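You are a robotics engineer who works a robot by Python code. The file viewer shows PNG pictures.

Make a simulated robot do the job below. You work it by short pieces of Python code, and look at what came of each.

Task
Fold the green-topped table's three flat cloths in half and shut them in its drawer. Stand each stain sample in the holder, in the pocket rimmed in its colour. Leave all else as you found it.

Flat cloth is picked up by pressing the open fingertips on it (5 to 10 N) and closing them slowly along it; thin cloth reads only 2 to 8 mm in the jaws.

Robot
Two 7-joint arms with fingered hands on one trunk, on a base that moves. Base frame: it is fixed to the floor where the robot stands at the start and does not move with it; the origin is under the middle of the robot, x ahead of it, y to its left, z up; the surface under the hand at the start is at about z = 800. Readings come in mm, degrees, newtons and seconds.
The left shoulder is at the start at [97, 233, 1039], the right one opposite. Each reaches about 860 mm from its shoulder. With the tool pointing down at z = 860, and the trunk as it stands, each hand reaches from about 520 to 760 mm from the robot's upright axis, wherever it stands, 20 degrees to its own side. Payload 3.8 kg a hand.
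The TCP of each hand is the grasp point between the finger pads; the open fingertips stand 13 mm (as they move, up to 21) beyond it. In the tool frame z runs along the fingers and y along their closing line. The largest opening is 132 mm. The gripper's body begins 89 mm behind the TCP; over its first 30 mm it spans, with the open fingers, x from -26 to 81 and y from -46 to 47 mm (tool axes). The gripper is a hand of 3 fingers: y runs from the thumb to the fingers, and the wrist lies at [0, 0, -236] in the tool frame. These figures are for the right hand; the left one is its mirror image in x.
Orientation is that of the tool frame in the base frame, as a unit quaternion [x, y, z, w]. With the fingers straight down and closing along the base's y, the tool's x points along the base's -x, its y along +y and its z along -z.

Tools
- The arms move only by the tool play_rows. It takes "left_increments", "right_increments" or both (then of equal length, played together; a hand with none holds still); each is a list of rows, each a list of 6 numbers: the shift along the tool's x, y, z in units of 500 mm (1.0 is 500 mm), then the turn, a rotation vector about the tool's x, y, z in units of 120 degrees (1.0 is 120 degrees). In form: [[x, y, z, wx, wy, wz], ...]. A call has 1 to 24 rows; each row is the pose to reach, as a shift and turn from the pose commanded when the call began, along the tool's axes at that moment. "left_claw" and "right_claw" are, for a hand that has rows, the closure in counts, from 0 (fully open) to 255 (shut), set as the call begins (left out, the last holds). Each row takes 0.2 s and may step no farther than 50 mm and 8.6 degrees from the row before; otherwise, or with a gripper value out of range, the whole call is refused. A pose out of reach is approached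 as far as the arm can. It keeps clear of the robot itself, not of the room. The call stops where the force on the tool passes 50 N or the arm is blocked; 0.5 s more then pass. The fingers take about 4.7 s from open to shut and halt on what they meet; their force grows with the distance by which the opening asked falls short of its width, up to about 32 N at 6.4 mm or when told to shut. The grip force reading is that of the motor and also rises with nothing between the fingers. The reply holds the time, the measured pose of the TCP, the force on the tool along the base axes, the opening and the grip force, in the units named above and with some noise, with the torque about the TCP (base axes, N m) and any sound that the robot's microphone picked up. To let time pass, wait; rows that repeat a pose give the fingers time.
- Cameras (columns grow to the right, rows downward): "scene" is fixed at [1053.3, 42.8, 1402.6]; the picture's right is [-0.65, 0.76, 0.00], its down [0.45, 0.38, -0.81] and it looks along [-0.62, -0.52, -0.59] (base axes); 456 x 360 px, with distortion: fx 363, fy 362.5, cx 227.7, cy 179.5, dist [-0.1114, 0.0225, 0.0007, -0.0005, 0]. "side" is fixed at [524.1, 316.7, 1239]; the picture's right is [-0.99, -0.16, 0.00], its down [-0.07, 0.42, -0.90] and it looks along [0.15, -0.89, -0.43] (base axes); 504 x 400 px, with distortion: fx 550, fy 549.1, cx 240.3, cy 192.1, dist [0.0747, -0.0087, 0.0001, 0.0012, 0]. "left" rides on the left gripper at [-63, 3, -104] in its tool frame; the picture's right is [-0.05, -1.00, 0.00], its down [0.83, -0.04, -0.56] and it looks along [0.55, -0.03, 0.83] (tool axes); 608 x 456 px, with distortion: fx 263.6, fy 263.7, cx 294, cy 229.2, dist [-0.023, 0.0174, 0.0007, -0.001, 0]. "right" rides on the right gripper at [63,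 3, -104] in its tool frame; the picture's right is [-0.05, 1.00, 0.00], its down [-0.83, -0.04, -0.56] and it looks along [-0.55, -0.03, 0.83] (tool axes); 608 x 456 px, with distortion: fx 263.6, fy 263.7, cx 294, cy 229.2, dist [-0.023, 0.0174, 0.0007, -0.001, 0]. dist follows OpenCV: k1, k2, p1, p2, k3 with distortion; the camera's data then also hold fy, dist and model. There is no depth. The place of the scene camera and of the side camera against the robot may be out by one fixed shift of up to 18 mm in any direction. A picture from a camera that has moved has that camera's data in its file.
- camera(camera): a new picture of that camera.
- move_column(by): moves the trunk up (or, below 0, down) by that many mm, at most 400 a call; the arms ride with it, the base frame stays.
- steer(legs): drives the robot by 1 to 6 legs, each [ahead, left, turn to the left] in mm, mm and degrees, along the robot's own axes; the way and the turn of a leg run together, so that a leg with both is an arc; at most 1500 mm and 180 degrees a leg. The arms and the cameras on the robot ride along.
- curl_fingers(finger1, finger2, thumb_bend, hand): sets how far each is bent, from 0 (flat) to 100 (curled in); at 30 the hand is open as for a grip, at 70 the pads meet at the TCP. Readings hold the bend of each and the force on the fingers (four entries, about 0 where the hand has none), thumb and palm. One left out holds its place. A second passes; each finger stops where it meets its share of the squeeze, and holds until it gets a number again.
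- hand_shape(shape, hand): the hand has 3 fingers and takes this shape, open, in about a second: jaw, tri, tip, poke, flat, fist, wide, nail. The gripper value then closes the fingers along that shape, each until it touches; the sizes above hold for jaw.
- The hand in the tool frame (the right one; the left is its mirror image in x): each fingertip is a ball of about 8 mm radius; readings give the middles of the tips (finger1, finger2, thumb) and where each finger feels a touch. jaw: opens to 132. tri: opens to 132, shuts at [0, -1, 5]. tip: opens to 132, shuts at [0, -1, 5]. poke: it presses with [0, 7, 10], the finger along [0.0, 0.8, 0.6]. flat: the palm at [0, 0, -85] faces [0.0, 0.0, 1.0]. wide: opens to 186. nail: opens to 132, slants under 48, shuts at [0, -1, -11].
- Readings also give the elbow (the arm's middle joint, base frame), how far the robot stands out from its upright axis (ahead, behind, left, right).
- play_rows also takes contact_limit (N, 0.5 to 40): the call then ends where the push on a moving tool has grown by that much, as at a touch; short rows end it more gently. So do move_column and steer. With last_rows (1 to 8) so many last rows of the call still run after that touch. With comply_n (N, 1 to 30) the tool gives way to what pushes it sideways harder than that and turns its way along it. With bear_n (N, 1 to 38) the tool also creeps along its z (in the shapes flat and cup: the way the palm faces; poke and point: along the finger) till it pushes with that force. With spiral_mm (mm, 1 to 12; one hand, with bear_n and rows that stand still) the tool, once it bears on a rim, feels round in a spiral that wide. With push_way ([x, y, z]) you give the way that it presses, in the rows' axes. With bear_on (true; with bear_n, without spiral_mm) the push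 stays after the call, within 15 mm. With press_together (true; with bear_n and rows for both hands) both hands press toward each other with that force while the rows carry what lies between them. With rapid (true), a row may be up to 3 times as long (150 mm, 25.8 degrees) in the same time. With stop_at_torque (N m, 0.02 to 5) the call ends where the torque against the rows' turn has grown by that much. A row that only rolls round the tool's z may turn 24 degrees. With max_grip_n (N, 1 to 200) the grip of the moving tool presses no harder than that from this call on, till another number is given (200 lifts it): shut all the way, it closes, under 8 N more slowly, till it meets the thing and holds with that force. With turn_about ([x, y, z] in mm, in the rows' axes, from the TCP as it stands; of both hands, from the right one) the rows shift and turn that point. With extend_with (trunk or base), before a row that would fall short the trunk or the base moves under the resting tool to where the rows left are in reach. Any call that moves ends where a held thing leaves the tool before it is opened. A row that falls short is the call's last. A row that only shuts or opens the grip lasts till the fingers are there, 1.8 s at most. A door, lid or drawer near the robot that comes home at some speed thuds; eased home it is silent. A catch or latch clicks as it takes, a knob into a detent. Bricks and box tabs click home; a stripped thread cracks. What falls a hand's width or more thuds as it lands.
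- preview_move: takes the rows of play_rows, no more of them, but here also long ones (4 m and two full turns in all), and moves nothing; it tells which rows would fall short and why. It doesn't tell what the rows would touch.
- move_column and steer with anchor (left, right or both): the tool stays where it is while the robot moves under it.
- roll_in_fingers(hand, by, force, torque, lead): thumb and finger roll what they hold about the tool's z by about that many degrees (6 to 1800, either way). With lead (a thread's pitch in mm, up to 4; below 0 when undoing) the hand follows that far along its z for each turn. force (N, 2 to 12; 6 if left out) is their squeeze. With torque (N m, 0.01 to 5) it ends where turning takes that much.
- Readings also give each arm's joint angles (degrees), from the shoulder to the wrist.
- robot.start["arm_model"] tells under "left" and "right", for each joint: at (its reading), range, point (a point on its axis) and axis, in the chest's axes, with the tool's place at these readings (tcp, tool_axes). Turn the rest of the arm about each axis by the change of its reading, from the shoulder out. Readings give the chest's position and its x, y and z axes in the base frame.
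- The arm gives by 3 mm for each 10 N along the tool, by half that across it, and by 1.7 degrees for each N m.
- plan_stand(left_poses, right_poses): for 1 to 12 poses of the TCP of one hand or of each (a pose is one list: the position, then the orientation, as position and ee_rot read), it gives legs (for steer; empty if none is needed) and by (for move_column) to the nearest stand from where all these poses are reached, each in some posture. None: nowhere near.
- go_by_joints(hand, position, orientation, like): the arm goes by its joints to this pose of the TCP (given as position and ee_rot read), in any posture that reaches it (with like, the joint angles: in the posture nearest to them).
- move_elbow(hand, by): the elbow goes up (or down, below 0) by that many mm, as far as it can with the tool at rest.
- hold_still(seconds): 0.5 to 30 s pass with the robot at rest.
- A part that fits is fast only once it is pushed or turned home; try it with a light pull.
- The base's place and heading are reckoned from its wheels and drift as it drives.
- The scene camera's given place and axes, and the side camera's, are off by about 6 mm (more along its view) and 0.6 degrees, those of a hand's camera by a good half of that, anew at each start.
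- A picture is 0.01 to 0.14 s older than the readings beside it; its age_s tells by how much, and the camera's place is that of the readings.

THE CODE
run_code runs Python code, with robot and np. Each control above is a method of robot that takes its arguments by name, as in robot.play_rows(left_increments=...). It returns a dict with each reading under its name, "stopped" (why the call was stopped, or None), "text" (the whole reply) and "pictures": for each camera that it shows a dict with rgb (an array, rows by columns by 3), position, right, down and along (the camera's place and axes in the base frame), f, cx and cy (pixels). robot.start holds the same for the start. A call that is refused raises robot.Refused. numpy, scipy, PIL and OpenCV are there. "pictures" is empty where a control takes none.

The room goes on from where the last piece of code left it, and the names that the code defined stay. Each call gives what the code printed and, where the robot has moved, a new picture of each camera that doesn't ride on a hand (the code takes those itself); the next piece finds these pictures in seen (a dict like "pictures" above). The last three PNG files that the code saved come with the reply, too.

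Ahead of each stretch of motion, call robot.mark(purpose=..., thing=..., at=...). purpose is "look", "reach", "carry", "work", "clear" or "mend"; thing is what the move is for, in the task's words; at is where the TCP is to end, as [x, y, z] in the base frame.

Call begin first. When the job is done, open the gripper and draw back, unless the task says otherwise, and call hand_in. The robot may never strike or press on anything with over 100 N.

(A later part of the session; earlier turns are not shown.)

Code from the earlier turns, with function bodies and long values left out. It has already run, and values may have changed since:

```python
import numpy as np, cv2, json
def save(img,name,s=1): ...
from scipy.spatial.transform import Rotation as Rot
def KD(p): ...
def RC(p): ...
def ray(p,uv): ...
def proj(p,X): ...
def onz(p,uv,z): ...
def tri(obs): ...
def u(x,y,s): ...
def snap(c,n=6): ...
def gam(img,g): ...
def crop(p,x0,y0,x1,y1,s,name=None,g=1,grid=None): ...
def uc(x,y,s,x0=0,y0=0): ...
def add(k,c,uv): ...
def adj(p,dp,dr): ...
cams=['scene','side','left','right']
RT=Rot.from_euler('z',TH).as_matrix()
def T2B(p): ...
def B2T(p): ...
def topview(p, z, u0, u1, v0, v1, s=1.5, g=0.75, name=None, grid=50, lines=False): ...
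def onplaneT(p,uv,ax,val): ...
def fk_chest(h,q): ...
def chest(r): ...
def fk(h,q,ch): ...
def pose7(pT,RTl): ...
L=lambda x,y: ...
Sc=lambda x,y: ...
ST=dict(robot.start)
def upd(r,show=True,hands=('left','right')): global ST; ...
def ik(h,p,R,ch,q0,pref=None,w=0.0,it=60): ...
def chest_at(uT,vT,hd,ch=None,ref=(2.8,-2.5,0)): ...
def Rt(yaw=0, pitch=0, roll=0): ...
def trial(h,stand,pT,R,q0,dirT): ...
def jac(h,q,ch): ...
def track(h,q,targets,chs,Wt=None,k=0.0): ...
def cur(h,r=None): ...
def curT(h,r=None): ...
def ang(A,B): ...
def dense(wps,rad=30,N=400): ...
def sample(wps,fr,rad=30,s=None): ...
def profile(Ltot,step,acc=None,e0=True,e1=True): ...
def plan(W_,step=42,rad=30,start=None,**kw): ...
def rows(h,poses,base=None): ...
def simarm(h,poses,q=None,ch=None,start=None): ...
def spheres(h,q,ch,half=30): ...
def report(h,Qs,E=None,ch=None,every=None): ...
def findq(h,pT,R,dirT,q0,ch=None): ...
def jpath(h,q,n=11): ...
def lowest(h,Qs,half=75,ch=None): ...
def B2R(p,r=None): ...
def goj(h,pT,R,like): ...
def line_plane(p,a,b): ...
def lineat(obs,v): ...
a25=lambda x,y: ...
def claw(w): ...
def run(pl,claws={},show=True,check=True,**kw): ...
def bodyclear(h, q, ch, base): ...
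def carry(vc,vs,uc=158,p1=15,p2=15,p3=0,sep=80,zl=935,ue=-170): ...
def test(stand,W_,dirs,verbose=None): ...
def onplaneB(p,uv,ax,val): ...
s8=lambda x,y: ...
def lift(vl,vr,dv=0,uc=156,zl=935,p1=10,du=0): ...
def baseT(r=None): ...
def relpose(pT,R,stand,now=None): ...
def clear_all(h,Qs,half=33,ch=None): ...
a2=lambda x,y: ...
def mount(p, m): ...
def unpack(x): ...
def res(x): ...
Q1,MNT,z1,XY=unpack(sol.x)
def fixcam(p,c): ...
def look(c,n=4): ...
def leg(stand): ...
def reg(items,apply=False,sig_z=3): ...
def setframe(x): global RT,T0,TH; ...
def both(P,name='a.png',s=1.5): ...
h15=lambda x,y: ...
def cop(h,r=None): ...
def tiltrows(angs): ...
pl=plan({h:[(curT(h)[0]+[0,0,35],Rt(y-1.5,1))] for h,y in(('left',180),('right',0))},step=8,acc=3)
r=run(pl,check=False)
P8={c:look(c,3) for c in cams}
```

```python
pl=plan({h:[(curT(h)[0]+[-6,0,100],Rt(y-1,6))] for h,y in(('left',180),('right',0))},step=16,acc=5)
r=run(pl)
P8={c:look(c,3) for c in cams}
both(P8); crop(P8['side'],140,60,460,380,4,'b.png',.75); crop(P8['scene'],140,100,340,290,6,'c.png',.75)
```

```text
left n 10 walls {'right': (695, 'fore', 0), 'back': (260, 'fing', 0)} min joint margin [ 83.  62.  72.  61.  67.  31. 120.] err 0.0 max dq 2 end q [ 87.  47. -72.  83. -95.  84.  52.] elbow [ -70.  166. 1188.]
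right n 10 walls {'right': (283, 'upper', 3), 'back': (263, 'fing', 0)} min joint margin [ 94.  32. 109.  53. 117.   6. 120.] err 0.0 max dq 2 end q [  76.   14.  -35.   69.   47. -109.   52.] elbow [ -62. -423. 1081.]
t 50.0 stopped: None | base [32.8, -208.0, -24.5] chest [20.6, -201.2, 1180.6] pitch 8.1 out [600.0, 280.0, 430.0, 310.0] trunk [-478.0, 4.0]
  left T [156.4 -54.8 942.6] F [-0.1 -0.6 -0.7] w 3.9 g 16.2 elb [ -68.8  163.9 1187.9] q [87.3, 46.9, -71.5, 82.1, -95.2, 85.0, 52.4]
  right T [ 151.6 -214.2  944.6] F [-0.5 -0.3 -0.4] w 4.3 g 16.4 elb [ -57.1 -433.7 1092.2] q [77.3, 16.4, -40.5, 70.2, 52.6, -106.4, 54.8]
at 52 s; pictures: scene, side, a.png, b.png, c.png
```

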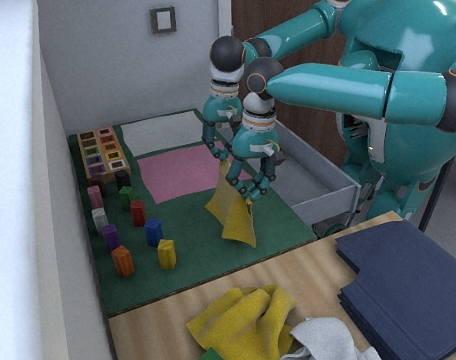

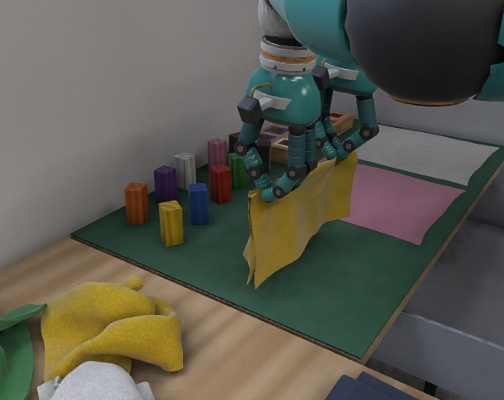

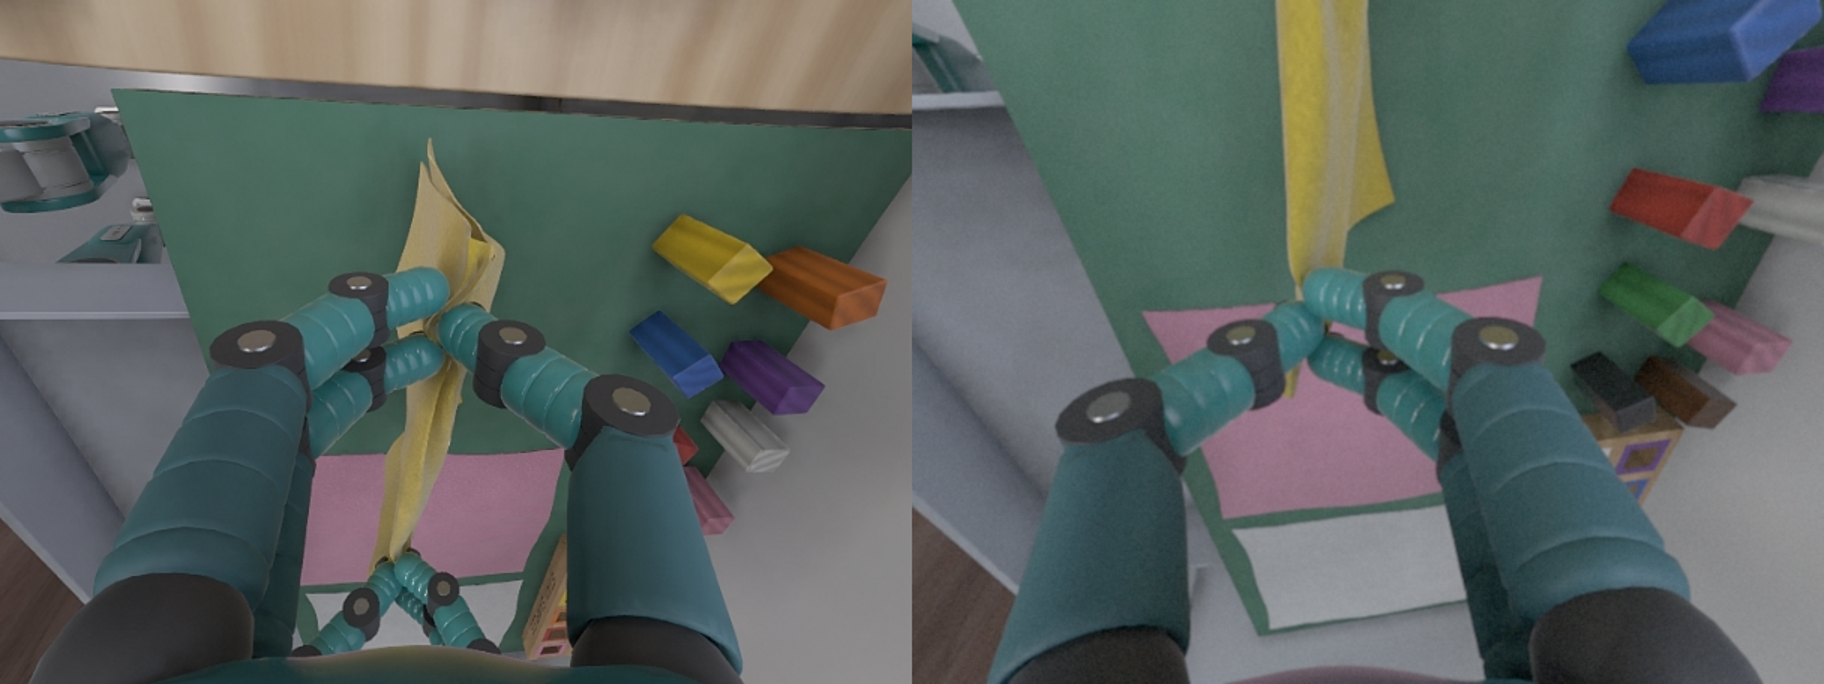

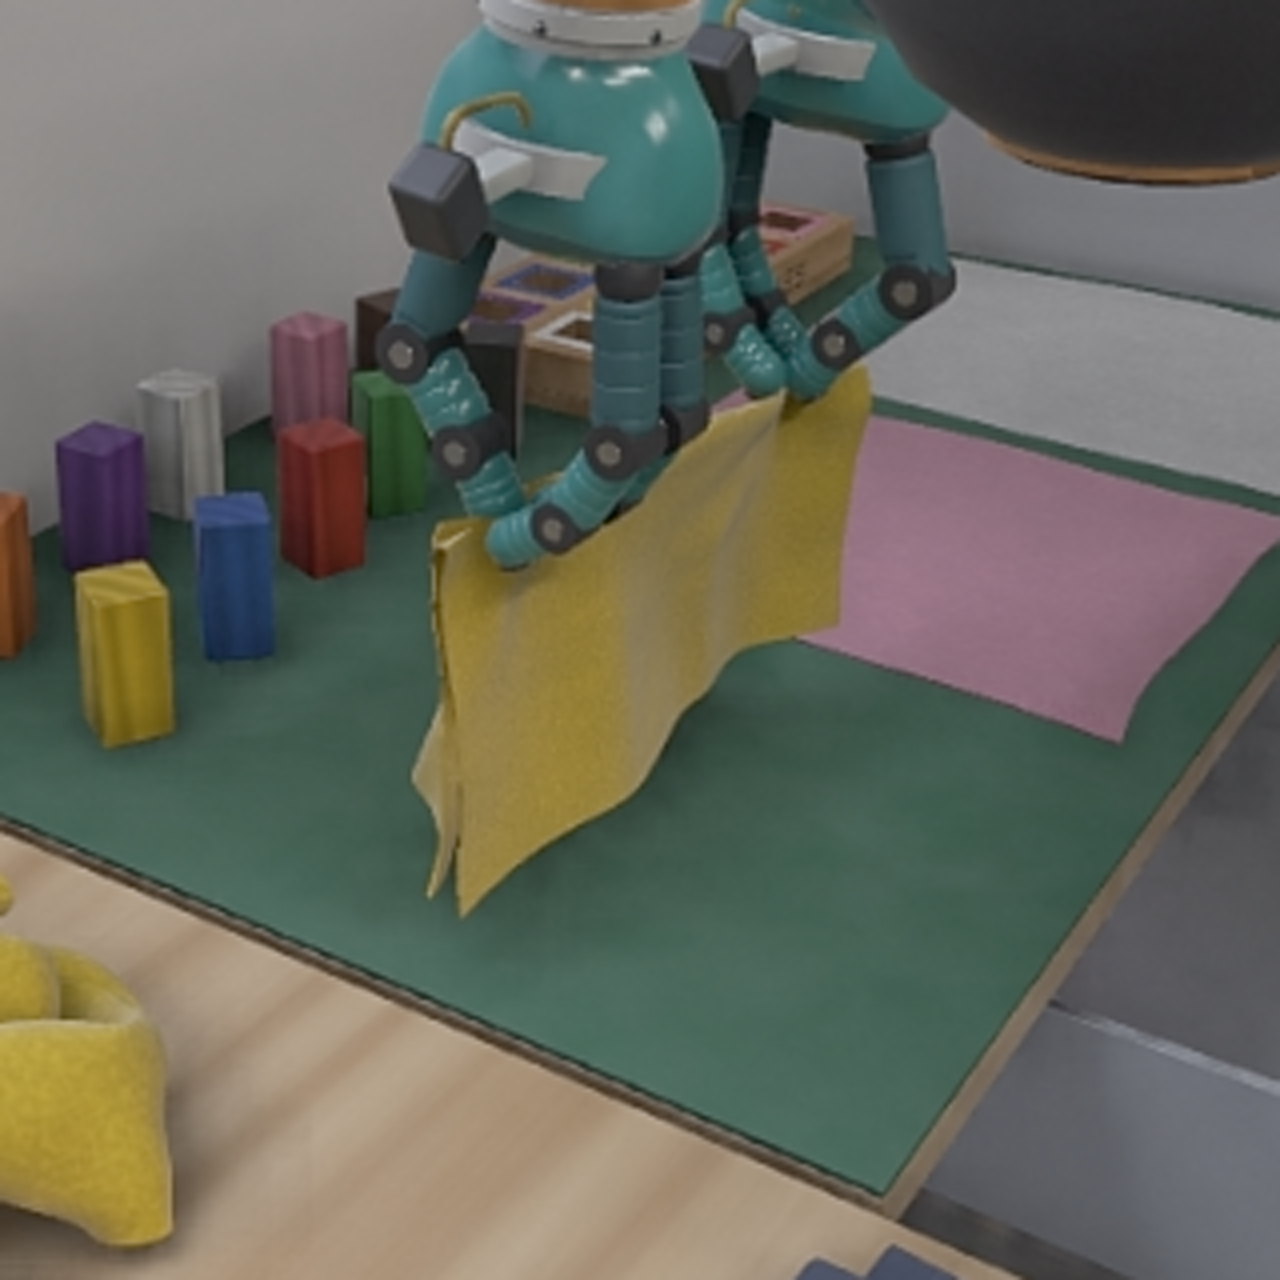

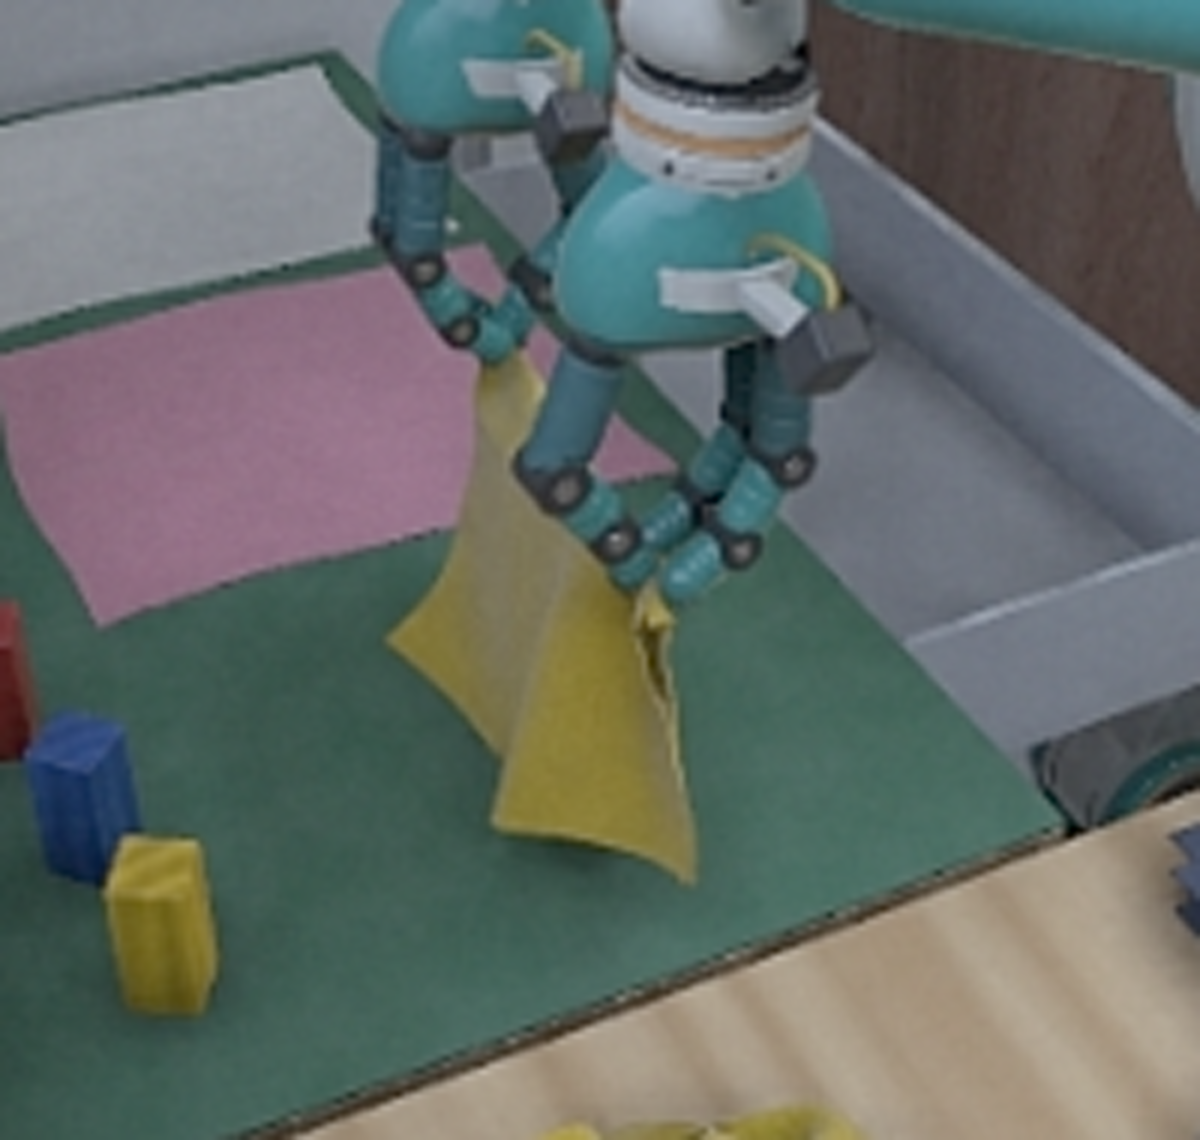

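```python
sd=lambda x,y:uc(x,y,4,140,60); sc=lambda x,y:uc(x,y,6,140,100)
for nm,o in dict(farL=[(P8['side'],sd(428,900)),(P8['scene'],sc(693,885)),(P8['left'],h15(422,161))],nearL=[(P8['side'],sd(463,918)),(P8['left'],h15(430,138))],farR=[(P8['scene'],sc(388,640)),(P8['right'],h15(1394-912,201))],bulge=[(P8['scene'],sc(492,825)),(P8['side'],sd(412,778))]).items():
    X,e=tri(o); print(nm,B2T(X),e)
def laypath(vs,sep,u0=-32,ztouch=800,ue=-174,ze=700,zhi=None,pit=(8,6,3),yaw=0,first=True):
    W_={}
    for h,s,y in(('left',1,180),('right',-1,0)):
        v=vs+s*sep; w=[]
        if first: w.append(([u0+4,v,zhi or 935],Rt(y+yaw,pit[0])))
        w+=[([u0,v,ztouch+3],Rt(y+yaw,pit[1])),([u0-42,v,ztouch-14],Rt(y+yaw,pit[1])),([ue+14,v,ze+6],Rt(y+yaw,pit[2])),([ue,v,ze],Rt(y+yaw,pit[2]))]
        W_[h]=w
    return W_
pl=plan(laypath(-280,80),step=24,acc=8,rad=14)
for h in pl:
    Qs,E=simarm(h,pl[h]); report(h,Qs,E); print('body',[round(bodyclear(h,x,chest(ST),baseT())) for x in Qs])
sub={h:pl[h][1::2]+[pl[h][-1]] for h in pl}
print(robot.preview_move(**{h+'_increments':rows(h,sub[h]) for h in pl})['text'])
```

```text
farL [158.2 -20.  819.6] [6.3, 4.7, 6.7]
nearL [157.4 -18.8 813.3] [4.9, 4.9]
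farR [ 193.2 -215.   799.3] [0.6, 0.6]
bulge [207.8 -74.6 819.7] [1.3, 1.3]
left n 26 walls {'right': (550, 'fore', 11), 'back': (274, 'fing', 0)} min joint margin [80. 45. 50. 30. 31. 26. 59.] err 0.0 max dq 5 end q [  65.   22.  -97.  114. -133.   80.  113.] elbow [ -99.   76. 1012.]
body [267, 263, 258, 250, 239, 226, 212, 192, 172, 152, 134, 128, 128, 126, 125, 125, 122, 104, 85, 71, 59, 47, 36, 25, 17, 13]
right n 26 walls {'right': (73, 'upper', 25), 'back': (279, 'fing', 0)} min joint margin [90. 40. 85. 15. 98.  1. 96.] err 0.0 max dq 7 end q [ 24.  45. -62. 129.  31. -92.  76.] elbow [-276. -645.  944.]
body [193, 193, 192, 191, 191, 194, 193, 189, 184, 174, 162, 159, 158, 157, 156, 155, 152, 137, 119, 107, 96, 86, 76, 67, 61, 57]
every row is in reach
left fingertips at the last pose, as now bent (base frame): [[237.0, -282.0, 692.0], [227.0, -304.0, 694.0], [245.0, -299.0, 696.0]]
right fingertips at the last pose, as now bent (base frame): [[168.0, -427.0, 697.0], [156.0, -448.0, 698.0], [152.0, -433.0, 697.0]]
at 52 s; pictures: scene, side
```

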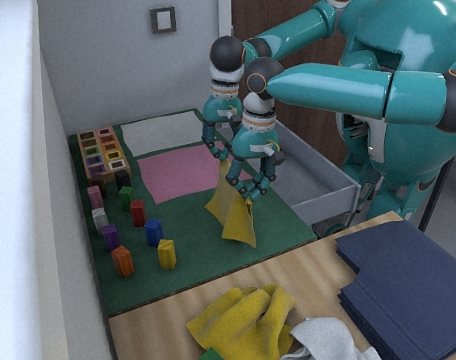

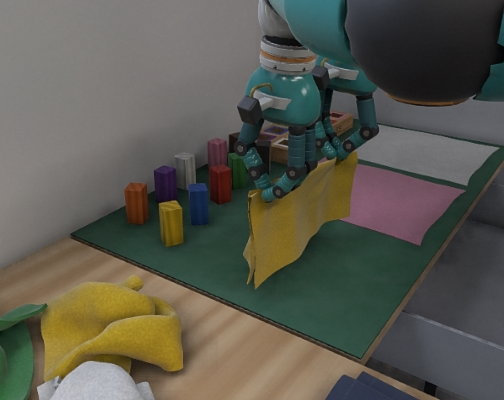

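```python
P8={c:look(c,4) for c in cams}
crop(P8['side'],220,130,380,300,7,'b.png',.75,grid=20); crop(P8['scene'],180,140,280,260,10,'c.png',.75,grid=20); crop(P8['right'],180,0,400,300,4,'a.png',.6,grid=20)
for h in('left','right'):
    p,R=curT(h); print(h,(np.array(ST[h+'_fingertips'])@R.T+p).round())
```

```text
left [[152. -43. 937.]
 [152. -66. 939.]
 [166. -55. 941.]]
right [[ 147. -202.  941.]
 [ 145. -226.  942.]
 [ 134. -214.  941.]]
at 52 s; pictures: b.png, c.png, a.png
```

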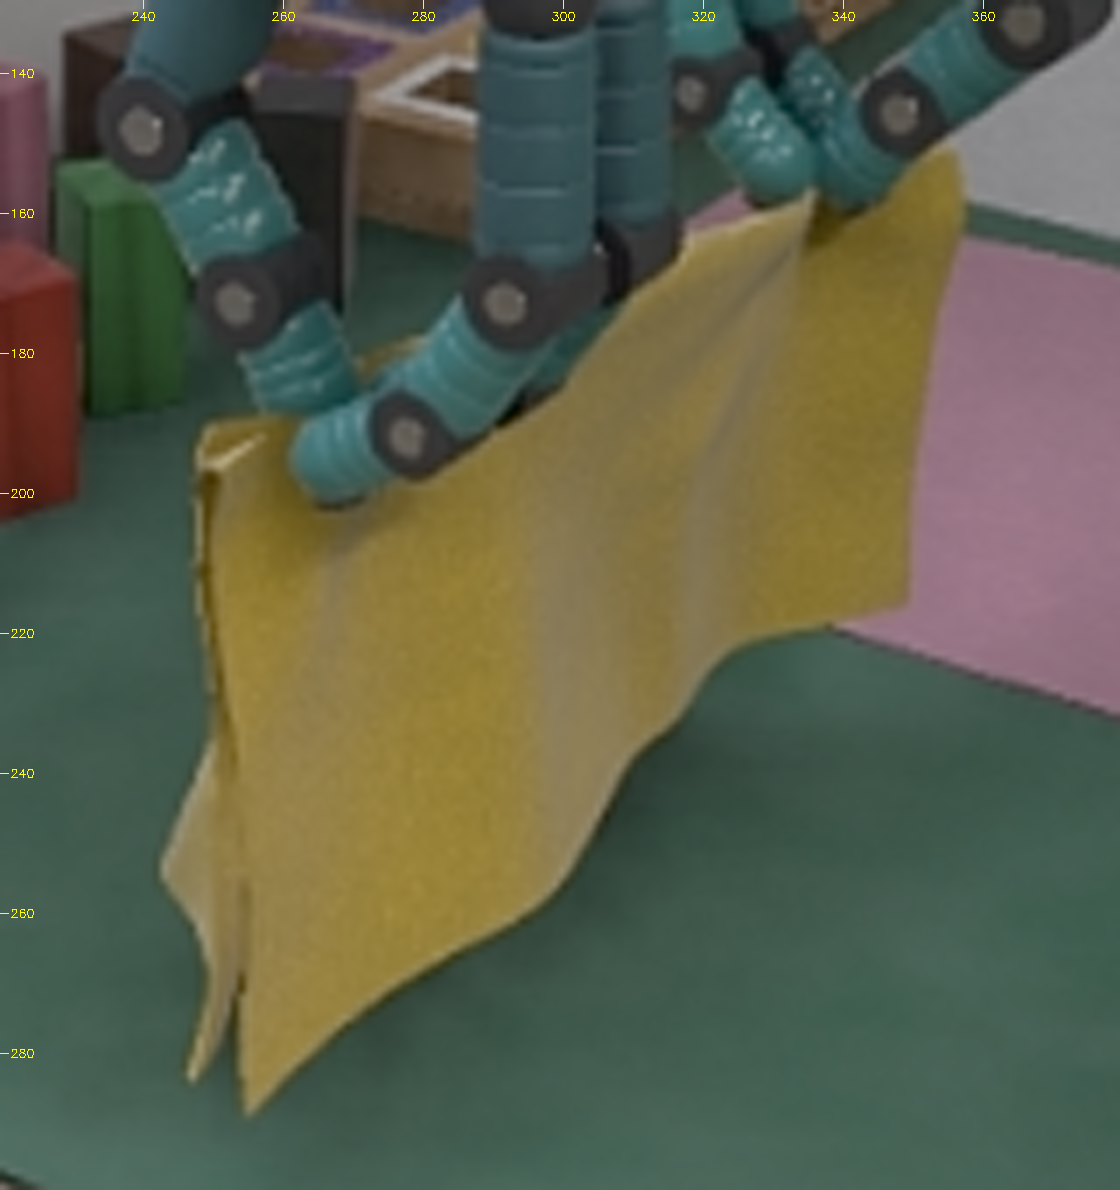

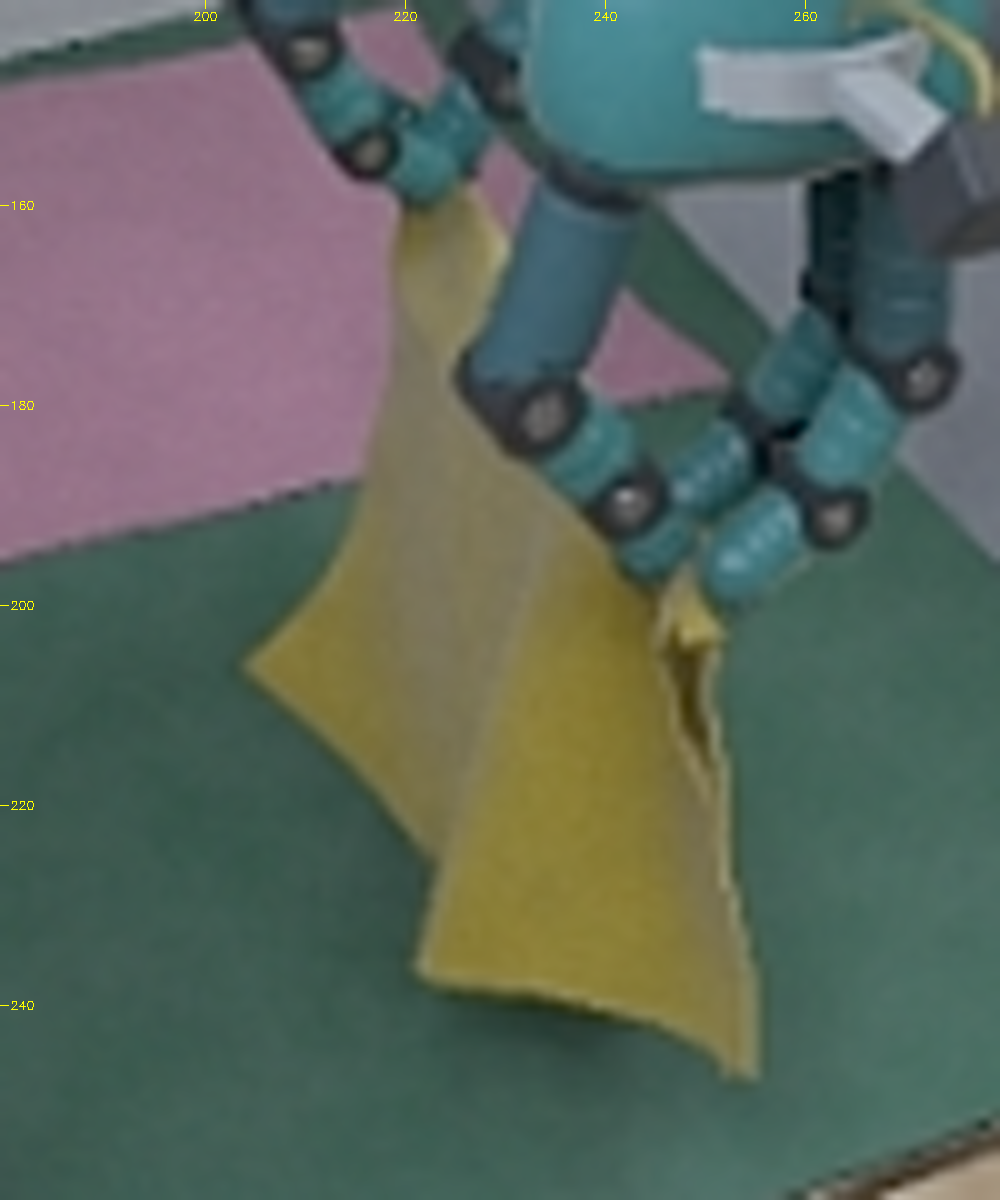

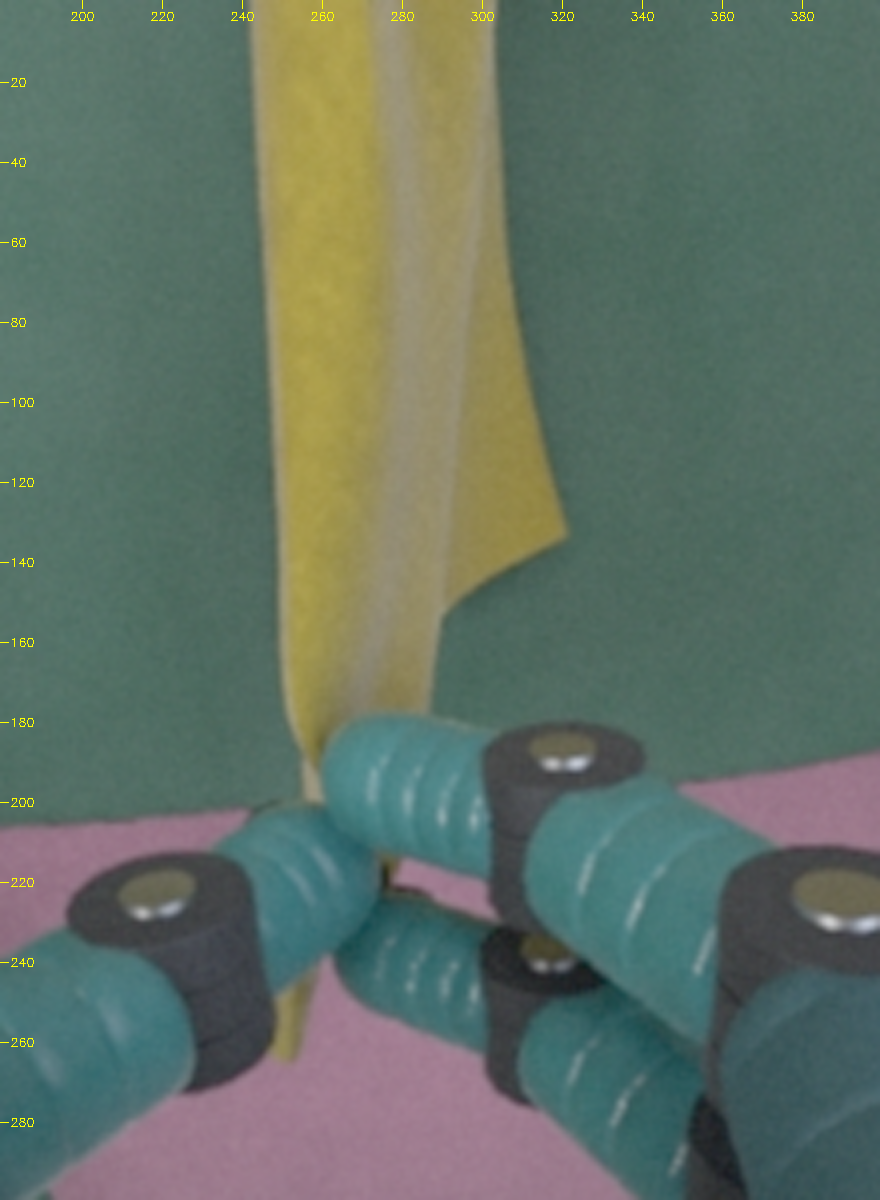

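```python
print('near right corner',onplaneT(P8['side'],(349,215),0,135),onplaneT(P8['side'],(349,215),0,145))
VS=-280
def two(vs,sep,wl,du={'left':0,'right':0}):
    return {h:[([uu+du[h],(vs if vv is None else vv)+s*sep,z],Rt(y,pit)) for uu,vv,z,pit in wl] for h,s,y in(('left',1,180),('right',-1,0))}
DU={'left':-2,'right':7}
robot.mark(purpose='carry',thing='yellow cloth',at=list(T2B([-170,VS-80,700])))
pl=plan(two(VS,80,[(120,-150,960,7),(-62,None,955,8),(-54,None,893,7),(-30,None,832,6)],DU),step=26,acc=7,rad=18)
r=run(pl)
P9={c:look(c,3) for c in cams}
both(P9); crop(P9['scene'],180,80,380,260,6,'c.png',.75)
```

```text
near right corner [ 135.  -265.8  817.9] [ 145.  -291.   803.7]
left n 19 walls {'right': (550, 'fore', 12), 'back': (274, 'fing', 0)} min joint margin [78. 54. 64. 23. 52. 24. 68.] err 0.0 max dq 5 end q [  81.   31.  -83.  109. -112.   82.   97.] elbow [ -56.   94. 1120.]
right n 19 walls {'right': (83, 'upper', 14), 'back': (278, 'fing', 0)} min joint margin [93. 40. 99. 10. 92.  1. 90.] err 0.0 max dq 7 end q [  47.   46.  -48.  122.   56. -100.   71.] elbow [-164. -631. 1017.]
t 55.9 stopped: None | base [32.8, -208.0, -24.5] chest [20.5, -201.0, 1180.8] pitch 8.0 out [420.0, 280.0, 360.0, 510.0] trunk [-478.0, 4.0]
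  left T [ -31.1 -200.   830.2] F [ 0.  -0.8 -0.5] w 3.9 g 15.9 elb [ -57.1   94.8 1116. ] q [80.6, 31.1, -82.2, 109.4, -112.7, 82.4, 96.5]
  right T [ -23.1 -359.7  831.5] F [-0.5  0.1 -0.2] w 4.3 g 16.6 elb [-139.2 -645.5 1076.9] q [58.8, 53.5, -62.8, 121.9, 62.7, -88.7, 77.3]
at 56 s; pictures: scene, side, a.png, c.png
```

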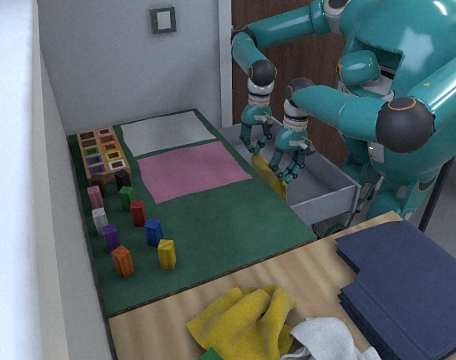

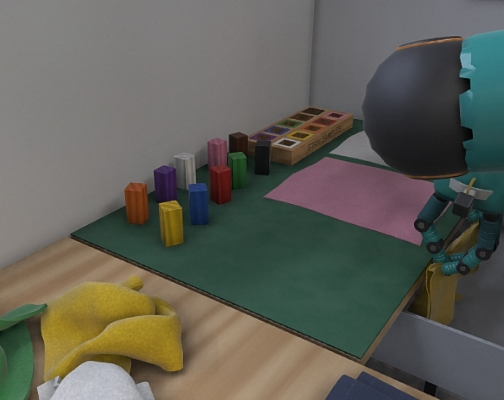

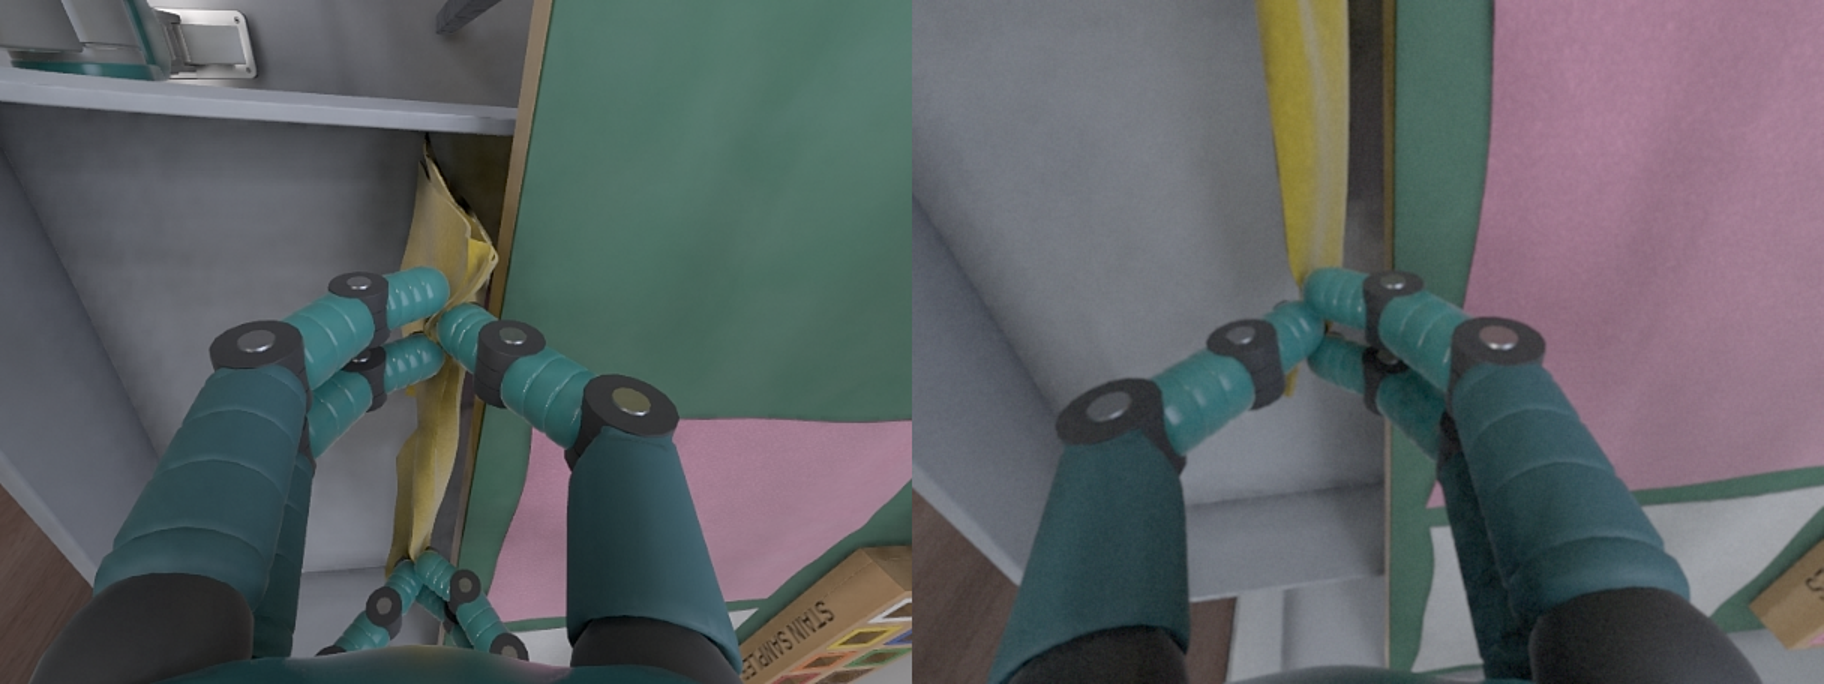

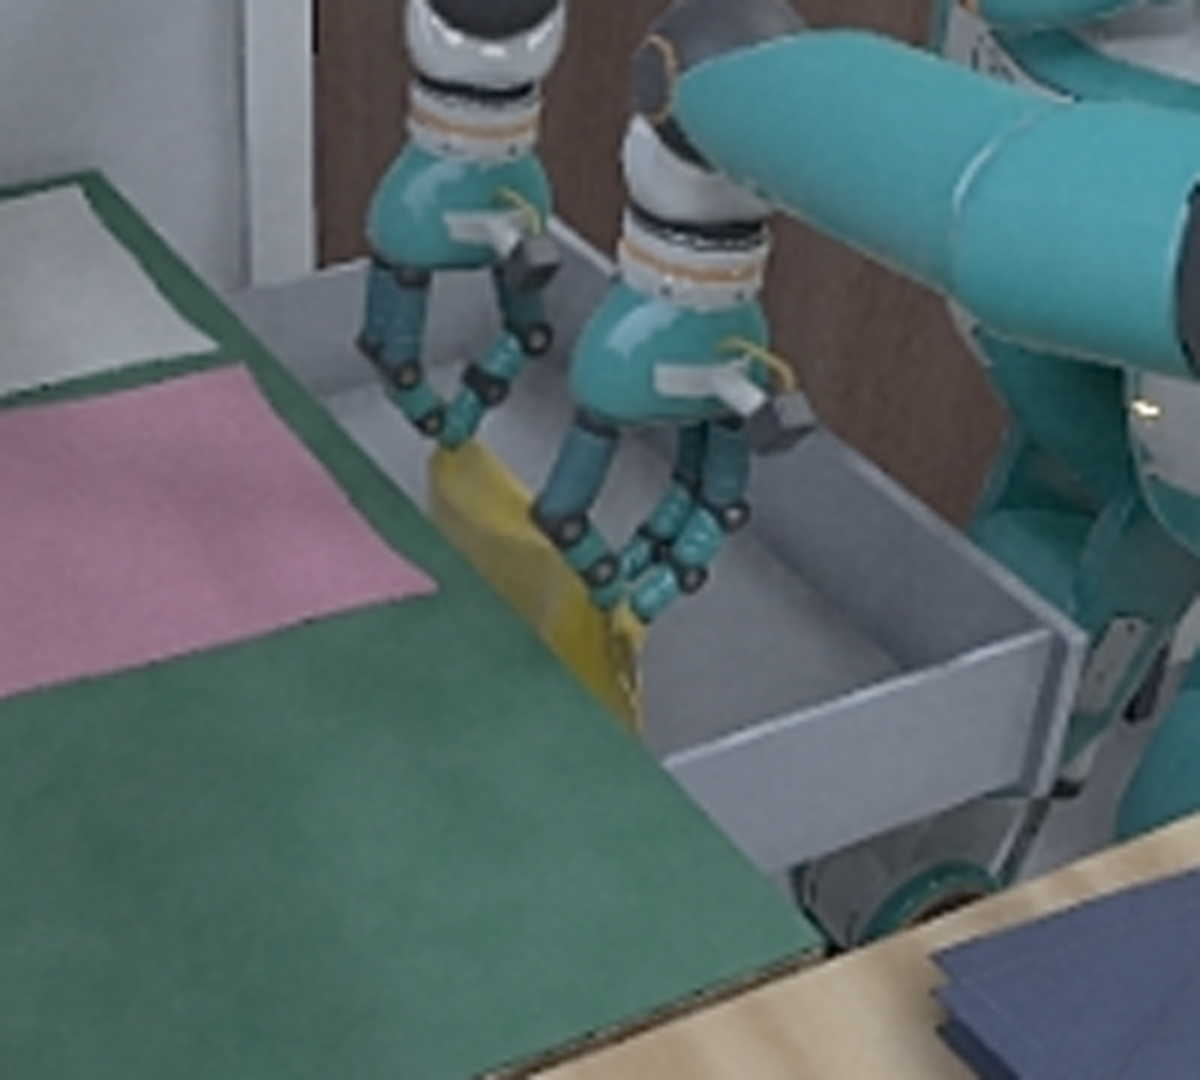

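```python
def lineobs(p,a,b,frame=None):
    n=np.cross(ray(p,a),ray(p,b)); n/=np.linalg.norm(n)
    if frame is None: return n@RT, (n@RT)@B2T(p['position'])
    R_,T_=frame; return n@R_, (n@R_)@((np.array(p['position'])-T_)@R_)
FR0=(Rot.from_euler('z',-24.7,degrees=True).as_matrix(),np.array([475.7,-183.4,0.]))
ob_=[lineobs(P9['right'],h15(0,200),h15(1060-912,410)),lineobs(P9['left'],h15(2,148),h15(160,465)),lineobs(Q1['r5'],a25(10,545),a25(140,705),FR0),lineobs(P9['scene'],uc(765,548,6,180,80),uc(900,662,6,180,80))]
for idx in ([0,2],[1,2],[0,1,2,3],[0,3]):
    A=np.array([[ob_[i][0][0],ob_[i][0][2]] for i in idx]); b=np.array([ob_[i][1]+ob_[i][0][1]*330 for i in idx]); print(idx,np.linalg.lstsq(A,b,rcond=None)[0])
ob_=[lineobs(P9['right'],h15(1195-912,501),h15(1380-912,485)),lineobs(Q1['r5'],a25(408,853),a25(482,848),FR0),lineobs(P9['left'],h15(305,573),h15(385,571))]
A=np.array([[o[0][1],o[0][2]] for o in ob_]); b=np.array([o[1]+o[0][0]*90 for o in ob_]); print('right floor line v,z',np.linalg.lstsq(A,b,rcond=None)[0])
pl=plan(two(VS,80,[(-31,None,818,6),(-70,None,797,5),(-158,None,708,3),(-172,None,700,3)],DU),step=18,acc=7,rad=10)
for h in pl:
    Qs,E=simarm(h,pl[h]); report(h,Qs,E); print('body',[round(bodyclear(h,x,chest(ST),baseT())) for x in Qs])
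print(robot.preview_move(**{h+'_increments':rows(h,pl[h]) for h in pl})['text'])
```

```text
[0, 2] [-287.1  643.2]
[1, 2] [-256.   671.7]
[0, 1, 2, 3] [-258.7  671.4]
[0, 3] [-280.   651.1]
right floor line v,z [-618.6  691.5]
left n 14 walls {'right': (550, 'hand', 13), 'back': (458, 'fing', 0)} min joint margin [90. 45. 50. 30. 31. 33. 59.] err 0.0 max dq 2 end q [  65.   22.  -97.  114. -133.   80.  113.] elbow [ -99.   76. 1012.]
body [125, 121, 109, 96, 85, 76, 66, 57, 48, 40, 32, 23, 16, 13]
right n 14 walls {'right': (66, 'upper', 7), 'back': (449, 'fing', 0)} min joint margin [106.  73.  69.  16. 102.  27.  84.] err 0.0 max dq 2 end q [ 40.  50. -78. 128.  37. -83.  88.] elbow [-209. -652.  993.]
body [166, 161, 150, 138, 128, 119, 110, 102, 95, 87, 81, 73, 67, 65]
every row is in reach
left fingertips at the last pose, as now bent (base frame): [[236.0, -281.0, 694.0], [226.0, -303.0, 696.0], [243.0, -298.0, 698.0]]
right fingertips at the last pose, as now bent (base frame): [[177.0, -432.0, 696.0], [165.0, -453.0, 697.0], [161.0, -438.0, 697.0]]
at 56 s; pictures: scene, side
```

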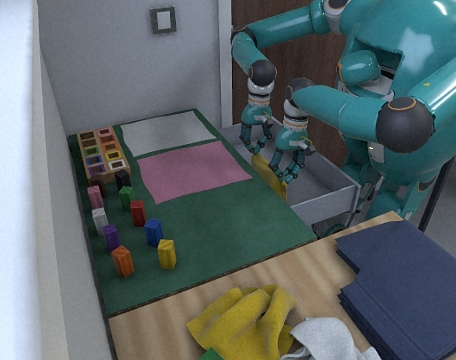

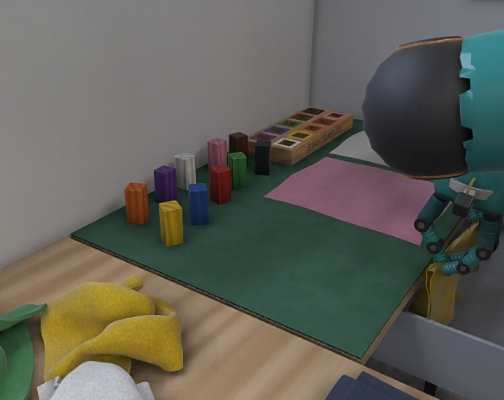

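```python
pl=plan(two(VS,80,[(-32,None,818,6),(-70,None,797,5),(-158,None,714,3),(-172,None,705,3)],DU),step=18,acc=7,rad=10)
r=run(pl,check=False)
P9={c:look(c,3) for c in cams}
both(P9); crop(P9['scene'],180,80,380,260,6,'c.png',.75)
```

```text
t 59.2 stopped: None | base [32.8, -208.0, -24.5] chest [20.7, -201.1, 1180.5] pitch 8.1 out [380.0, 280.0, 340.0, 510.0] trunk [-478.0, 4.0]
  left T [-173.9 -199.6  704.4] F [-0.3 -1.  -0.7] w 3.9 g 16.6 elb [ -95.3   72.7 1016.1] q [65.9, 21.9, -97.3, 114.5, -132.5, 80.6, 113.8]
  right T [-164.1 -360.3  704.4] F [-0.5  0.6 -0.1] w 4.3 g 16.6 elb [-206.6 -652.2  994.9] q [40.4, 49.9, -77.6, 128.9, 36.8, -84.0, 88.3]
at 59 s; pictures: scene, side, a.png, c.png
```

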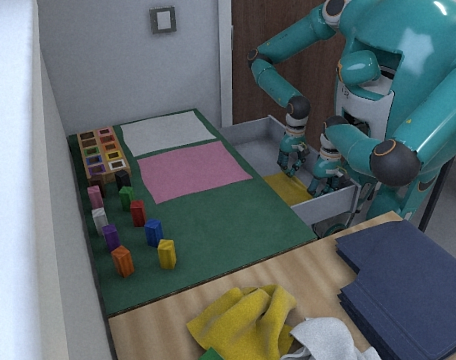

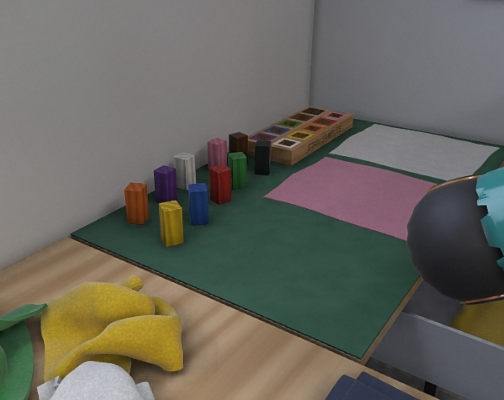

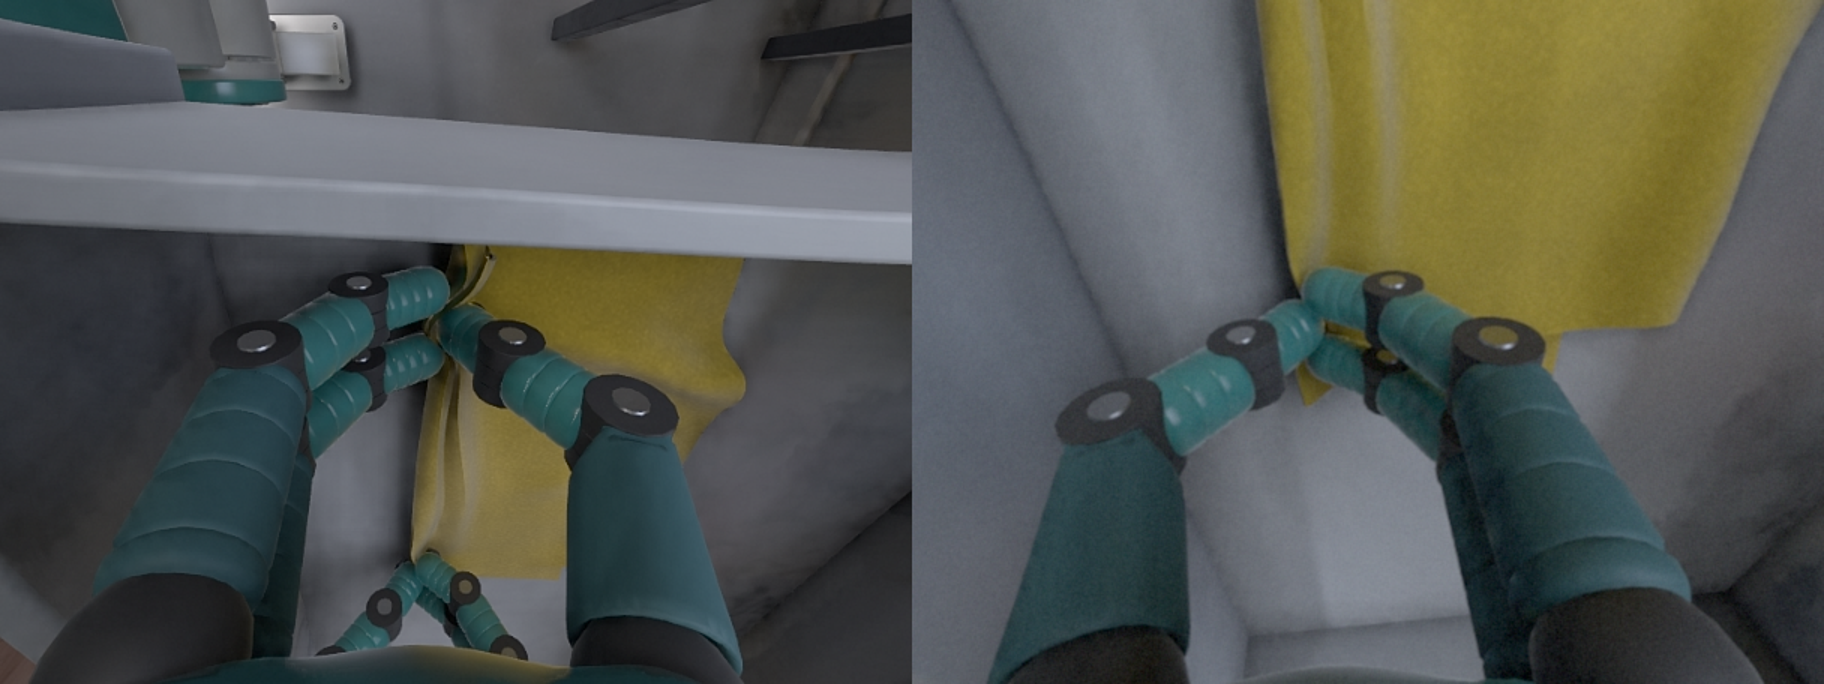

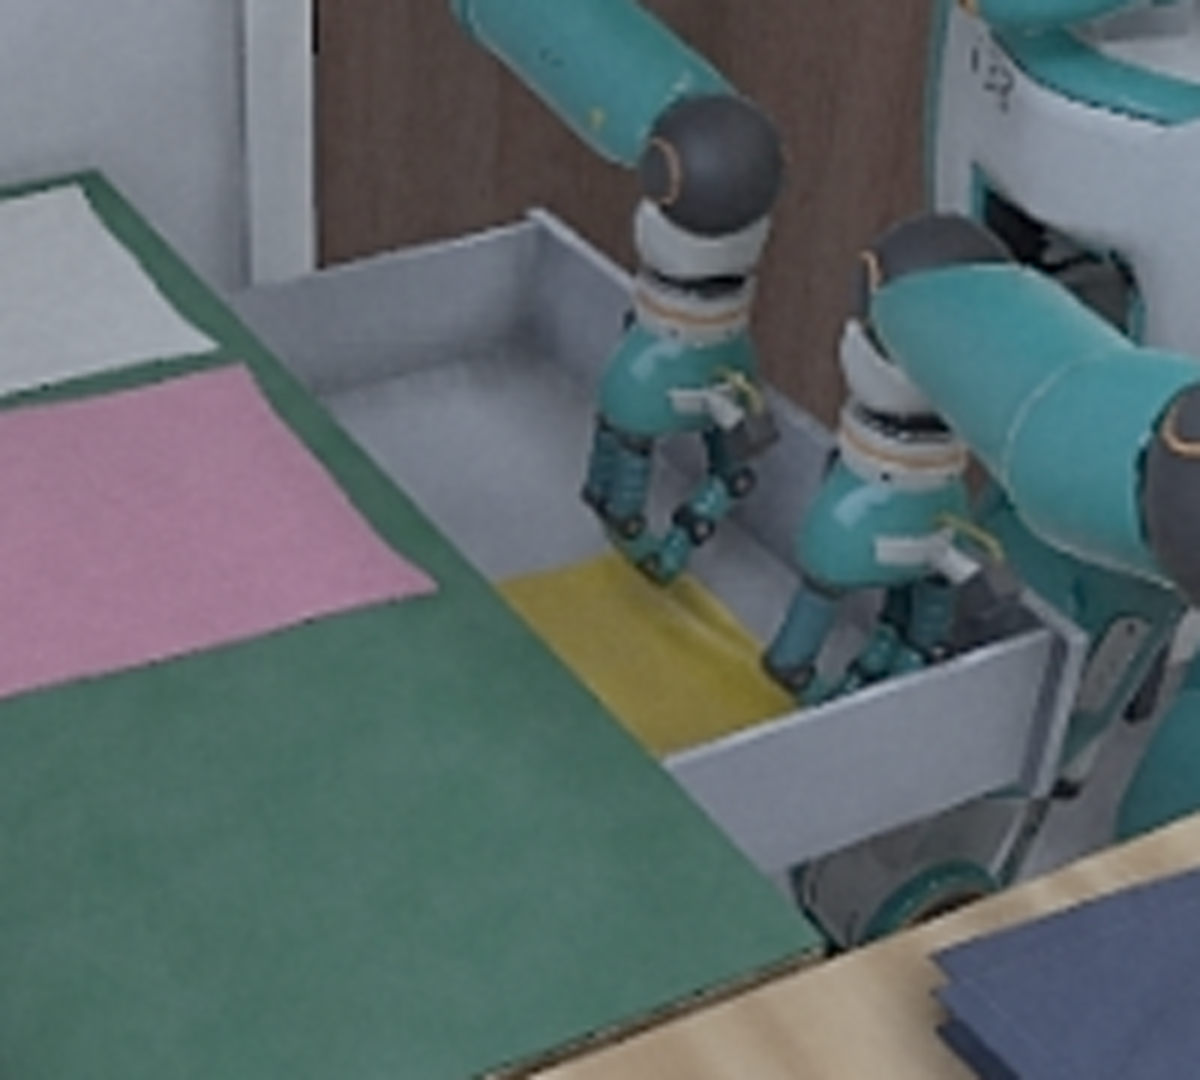

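```python
X,e=tri([(P9['right'],h15(1678-912,322)),(P9['left'],h15(561,579))]); print('top right corner',B2T(X),e)
ob_=[lineobs(P9['right'],h15(945-912,20),h15(1125-912,370)),lineobs(P9['left'],h15(213,255),h15(232,320)),lineobs(Q1['r5'],a25(10,545),a25(140,705),FR0)]
A=np.array([[o[0][0],o[0][2]] for o in ob_]); b=np.array([o[1]+o[0][1]*300 for o in ob_]); print('front floor line',np.linalg.lstsq(A,b,rcond=None)[0])
for z in(680,690): print(z,[B2T(onz(P9['right'],h15(x-912,y),z)).round() for x,y in((1678,322),(1558,335),(1553,368),(1820,5),(1305,403))],[B2T(onz(P9['left'],h15(x,y),z)).round() for x,y in((743,260),(745,385))])
a=topview(P9['right'],684,-280,60,-480,-130,s=2.4,g=.6); b=topview(P9['left'],684,-280,60,-480,-130,s=2.4); save(np.hstack([b,a]),'a.png')
crop(P9['right'],200,100,608,350,4,'b.png',.6)
```

```text
top right corner [ -94.1 -349.5  719. ] [13.0, 13.0]
front floor line [-248.4  681.4]
680 [array([ -34., -384.,  680.]), array([ -83., -386.,  680.]), array([ -81., -403.,  680.]), array([ -39., -290.,  680.]), array([-186., -411.,  680.])] [array([ -63., -183.,  680.]), array([ -33., -241.,  680.])]
690 [array([ -45., -377.,  690.]), array([ -89., -379.,  690.]), array([ -88., -394.,  690.]), array([ -49., -290.,  690.]), array([-185., -402.,  690.])] [array([ -72., -180.,  690.]), array([ -44., -233.,  690.])]
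at 59 s; pictures: a.png, b.png
```

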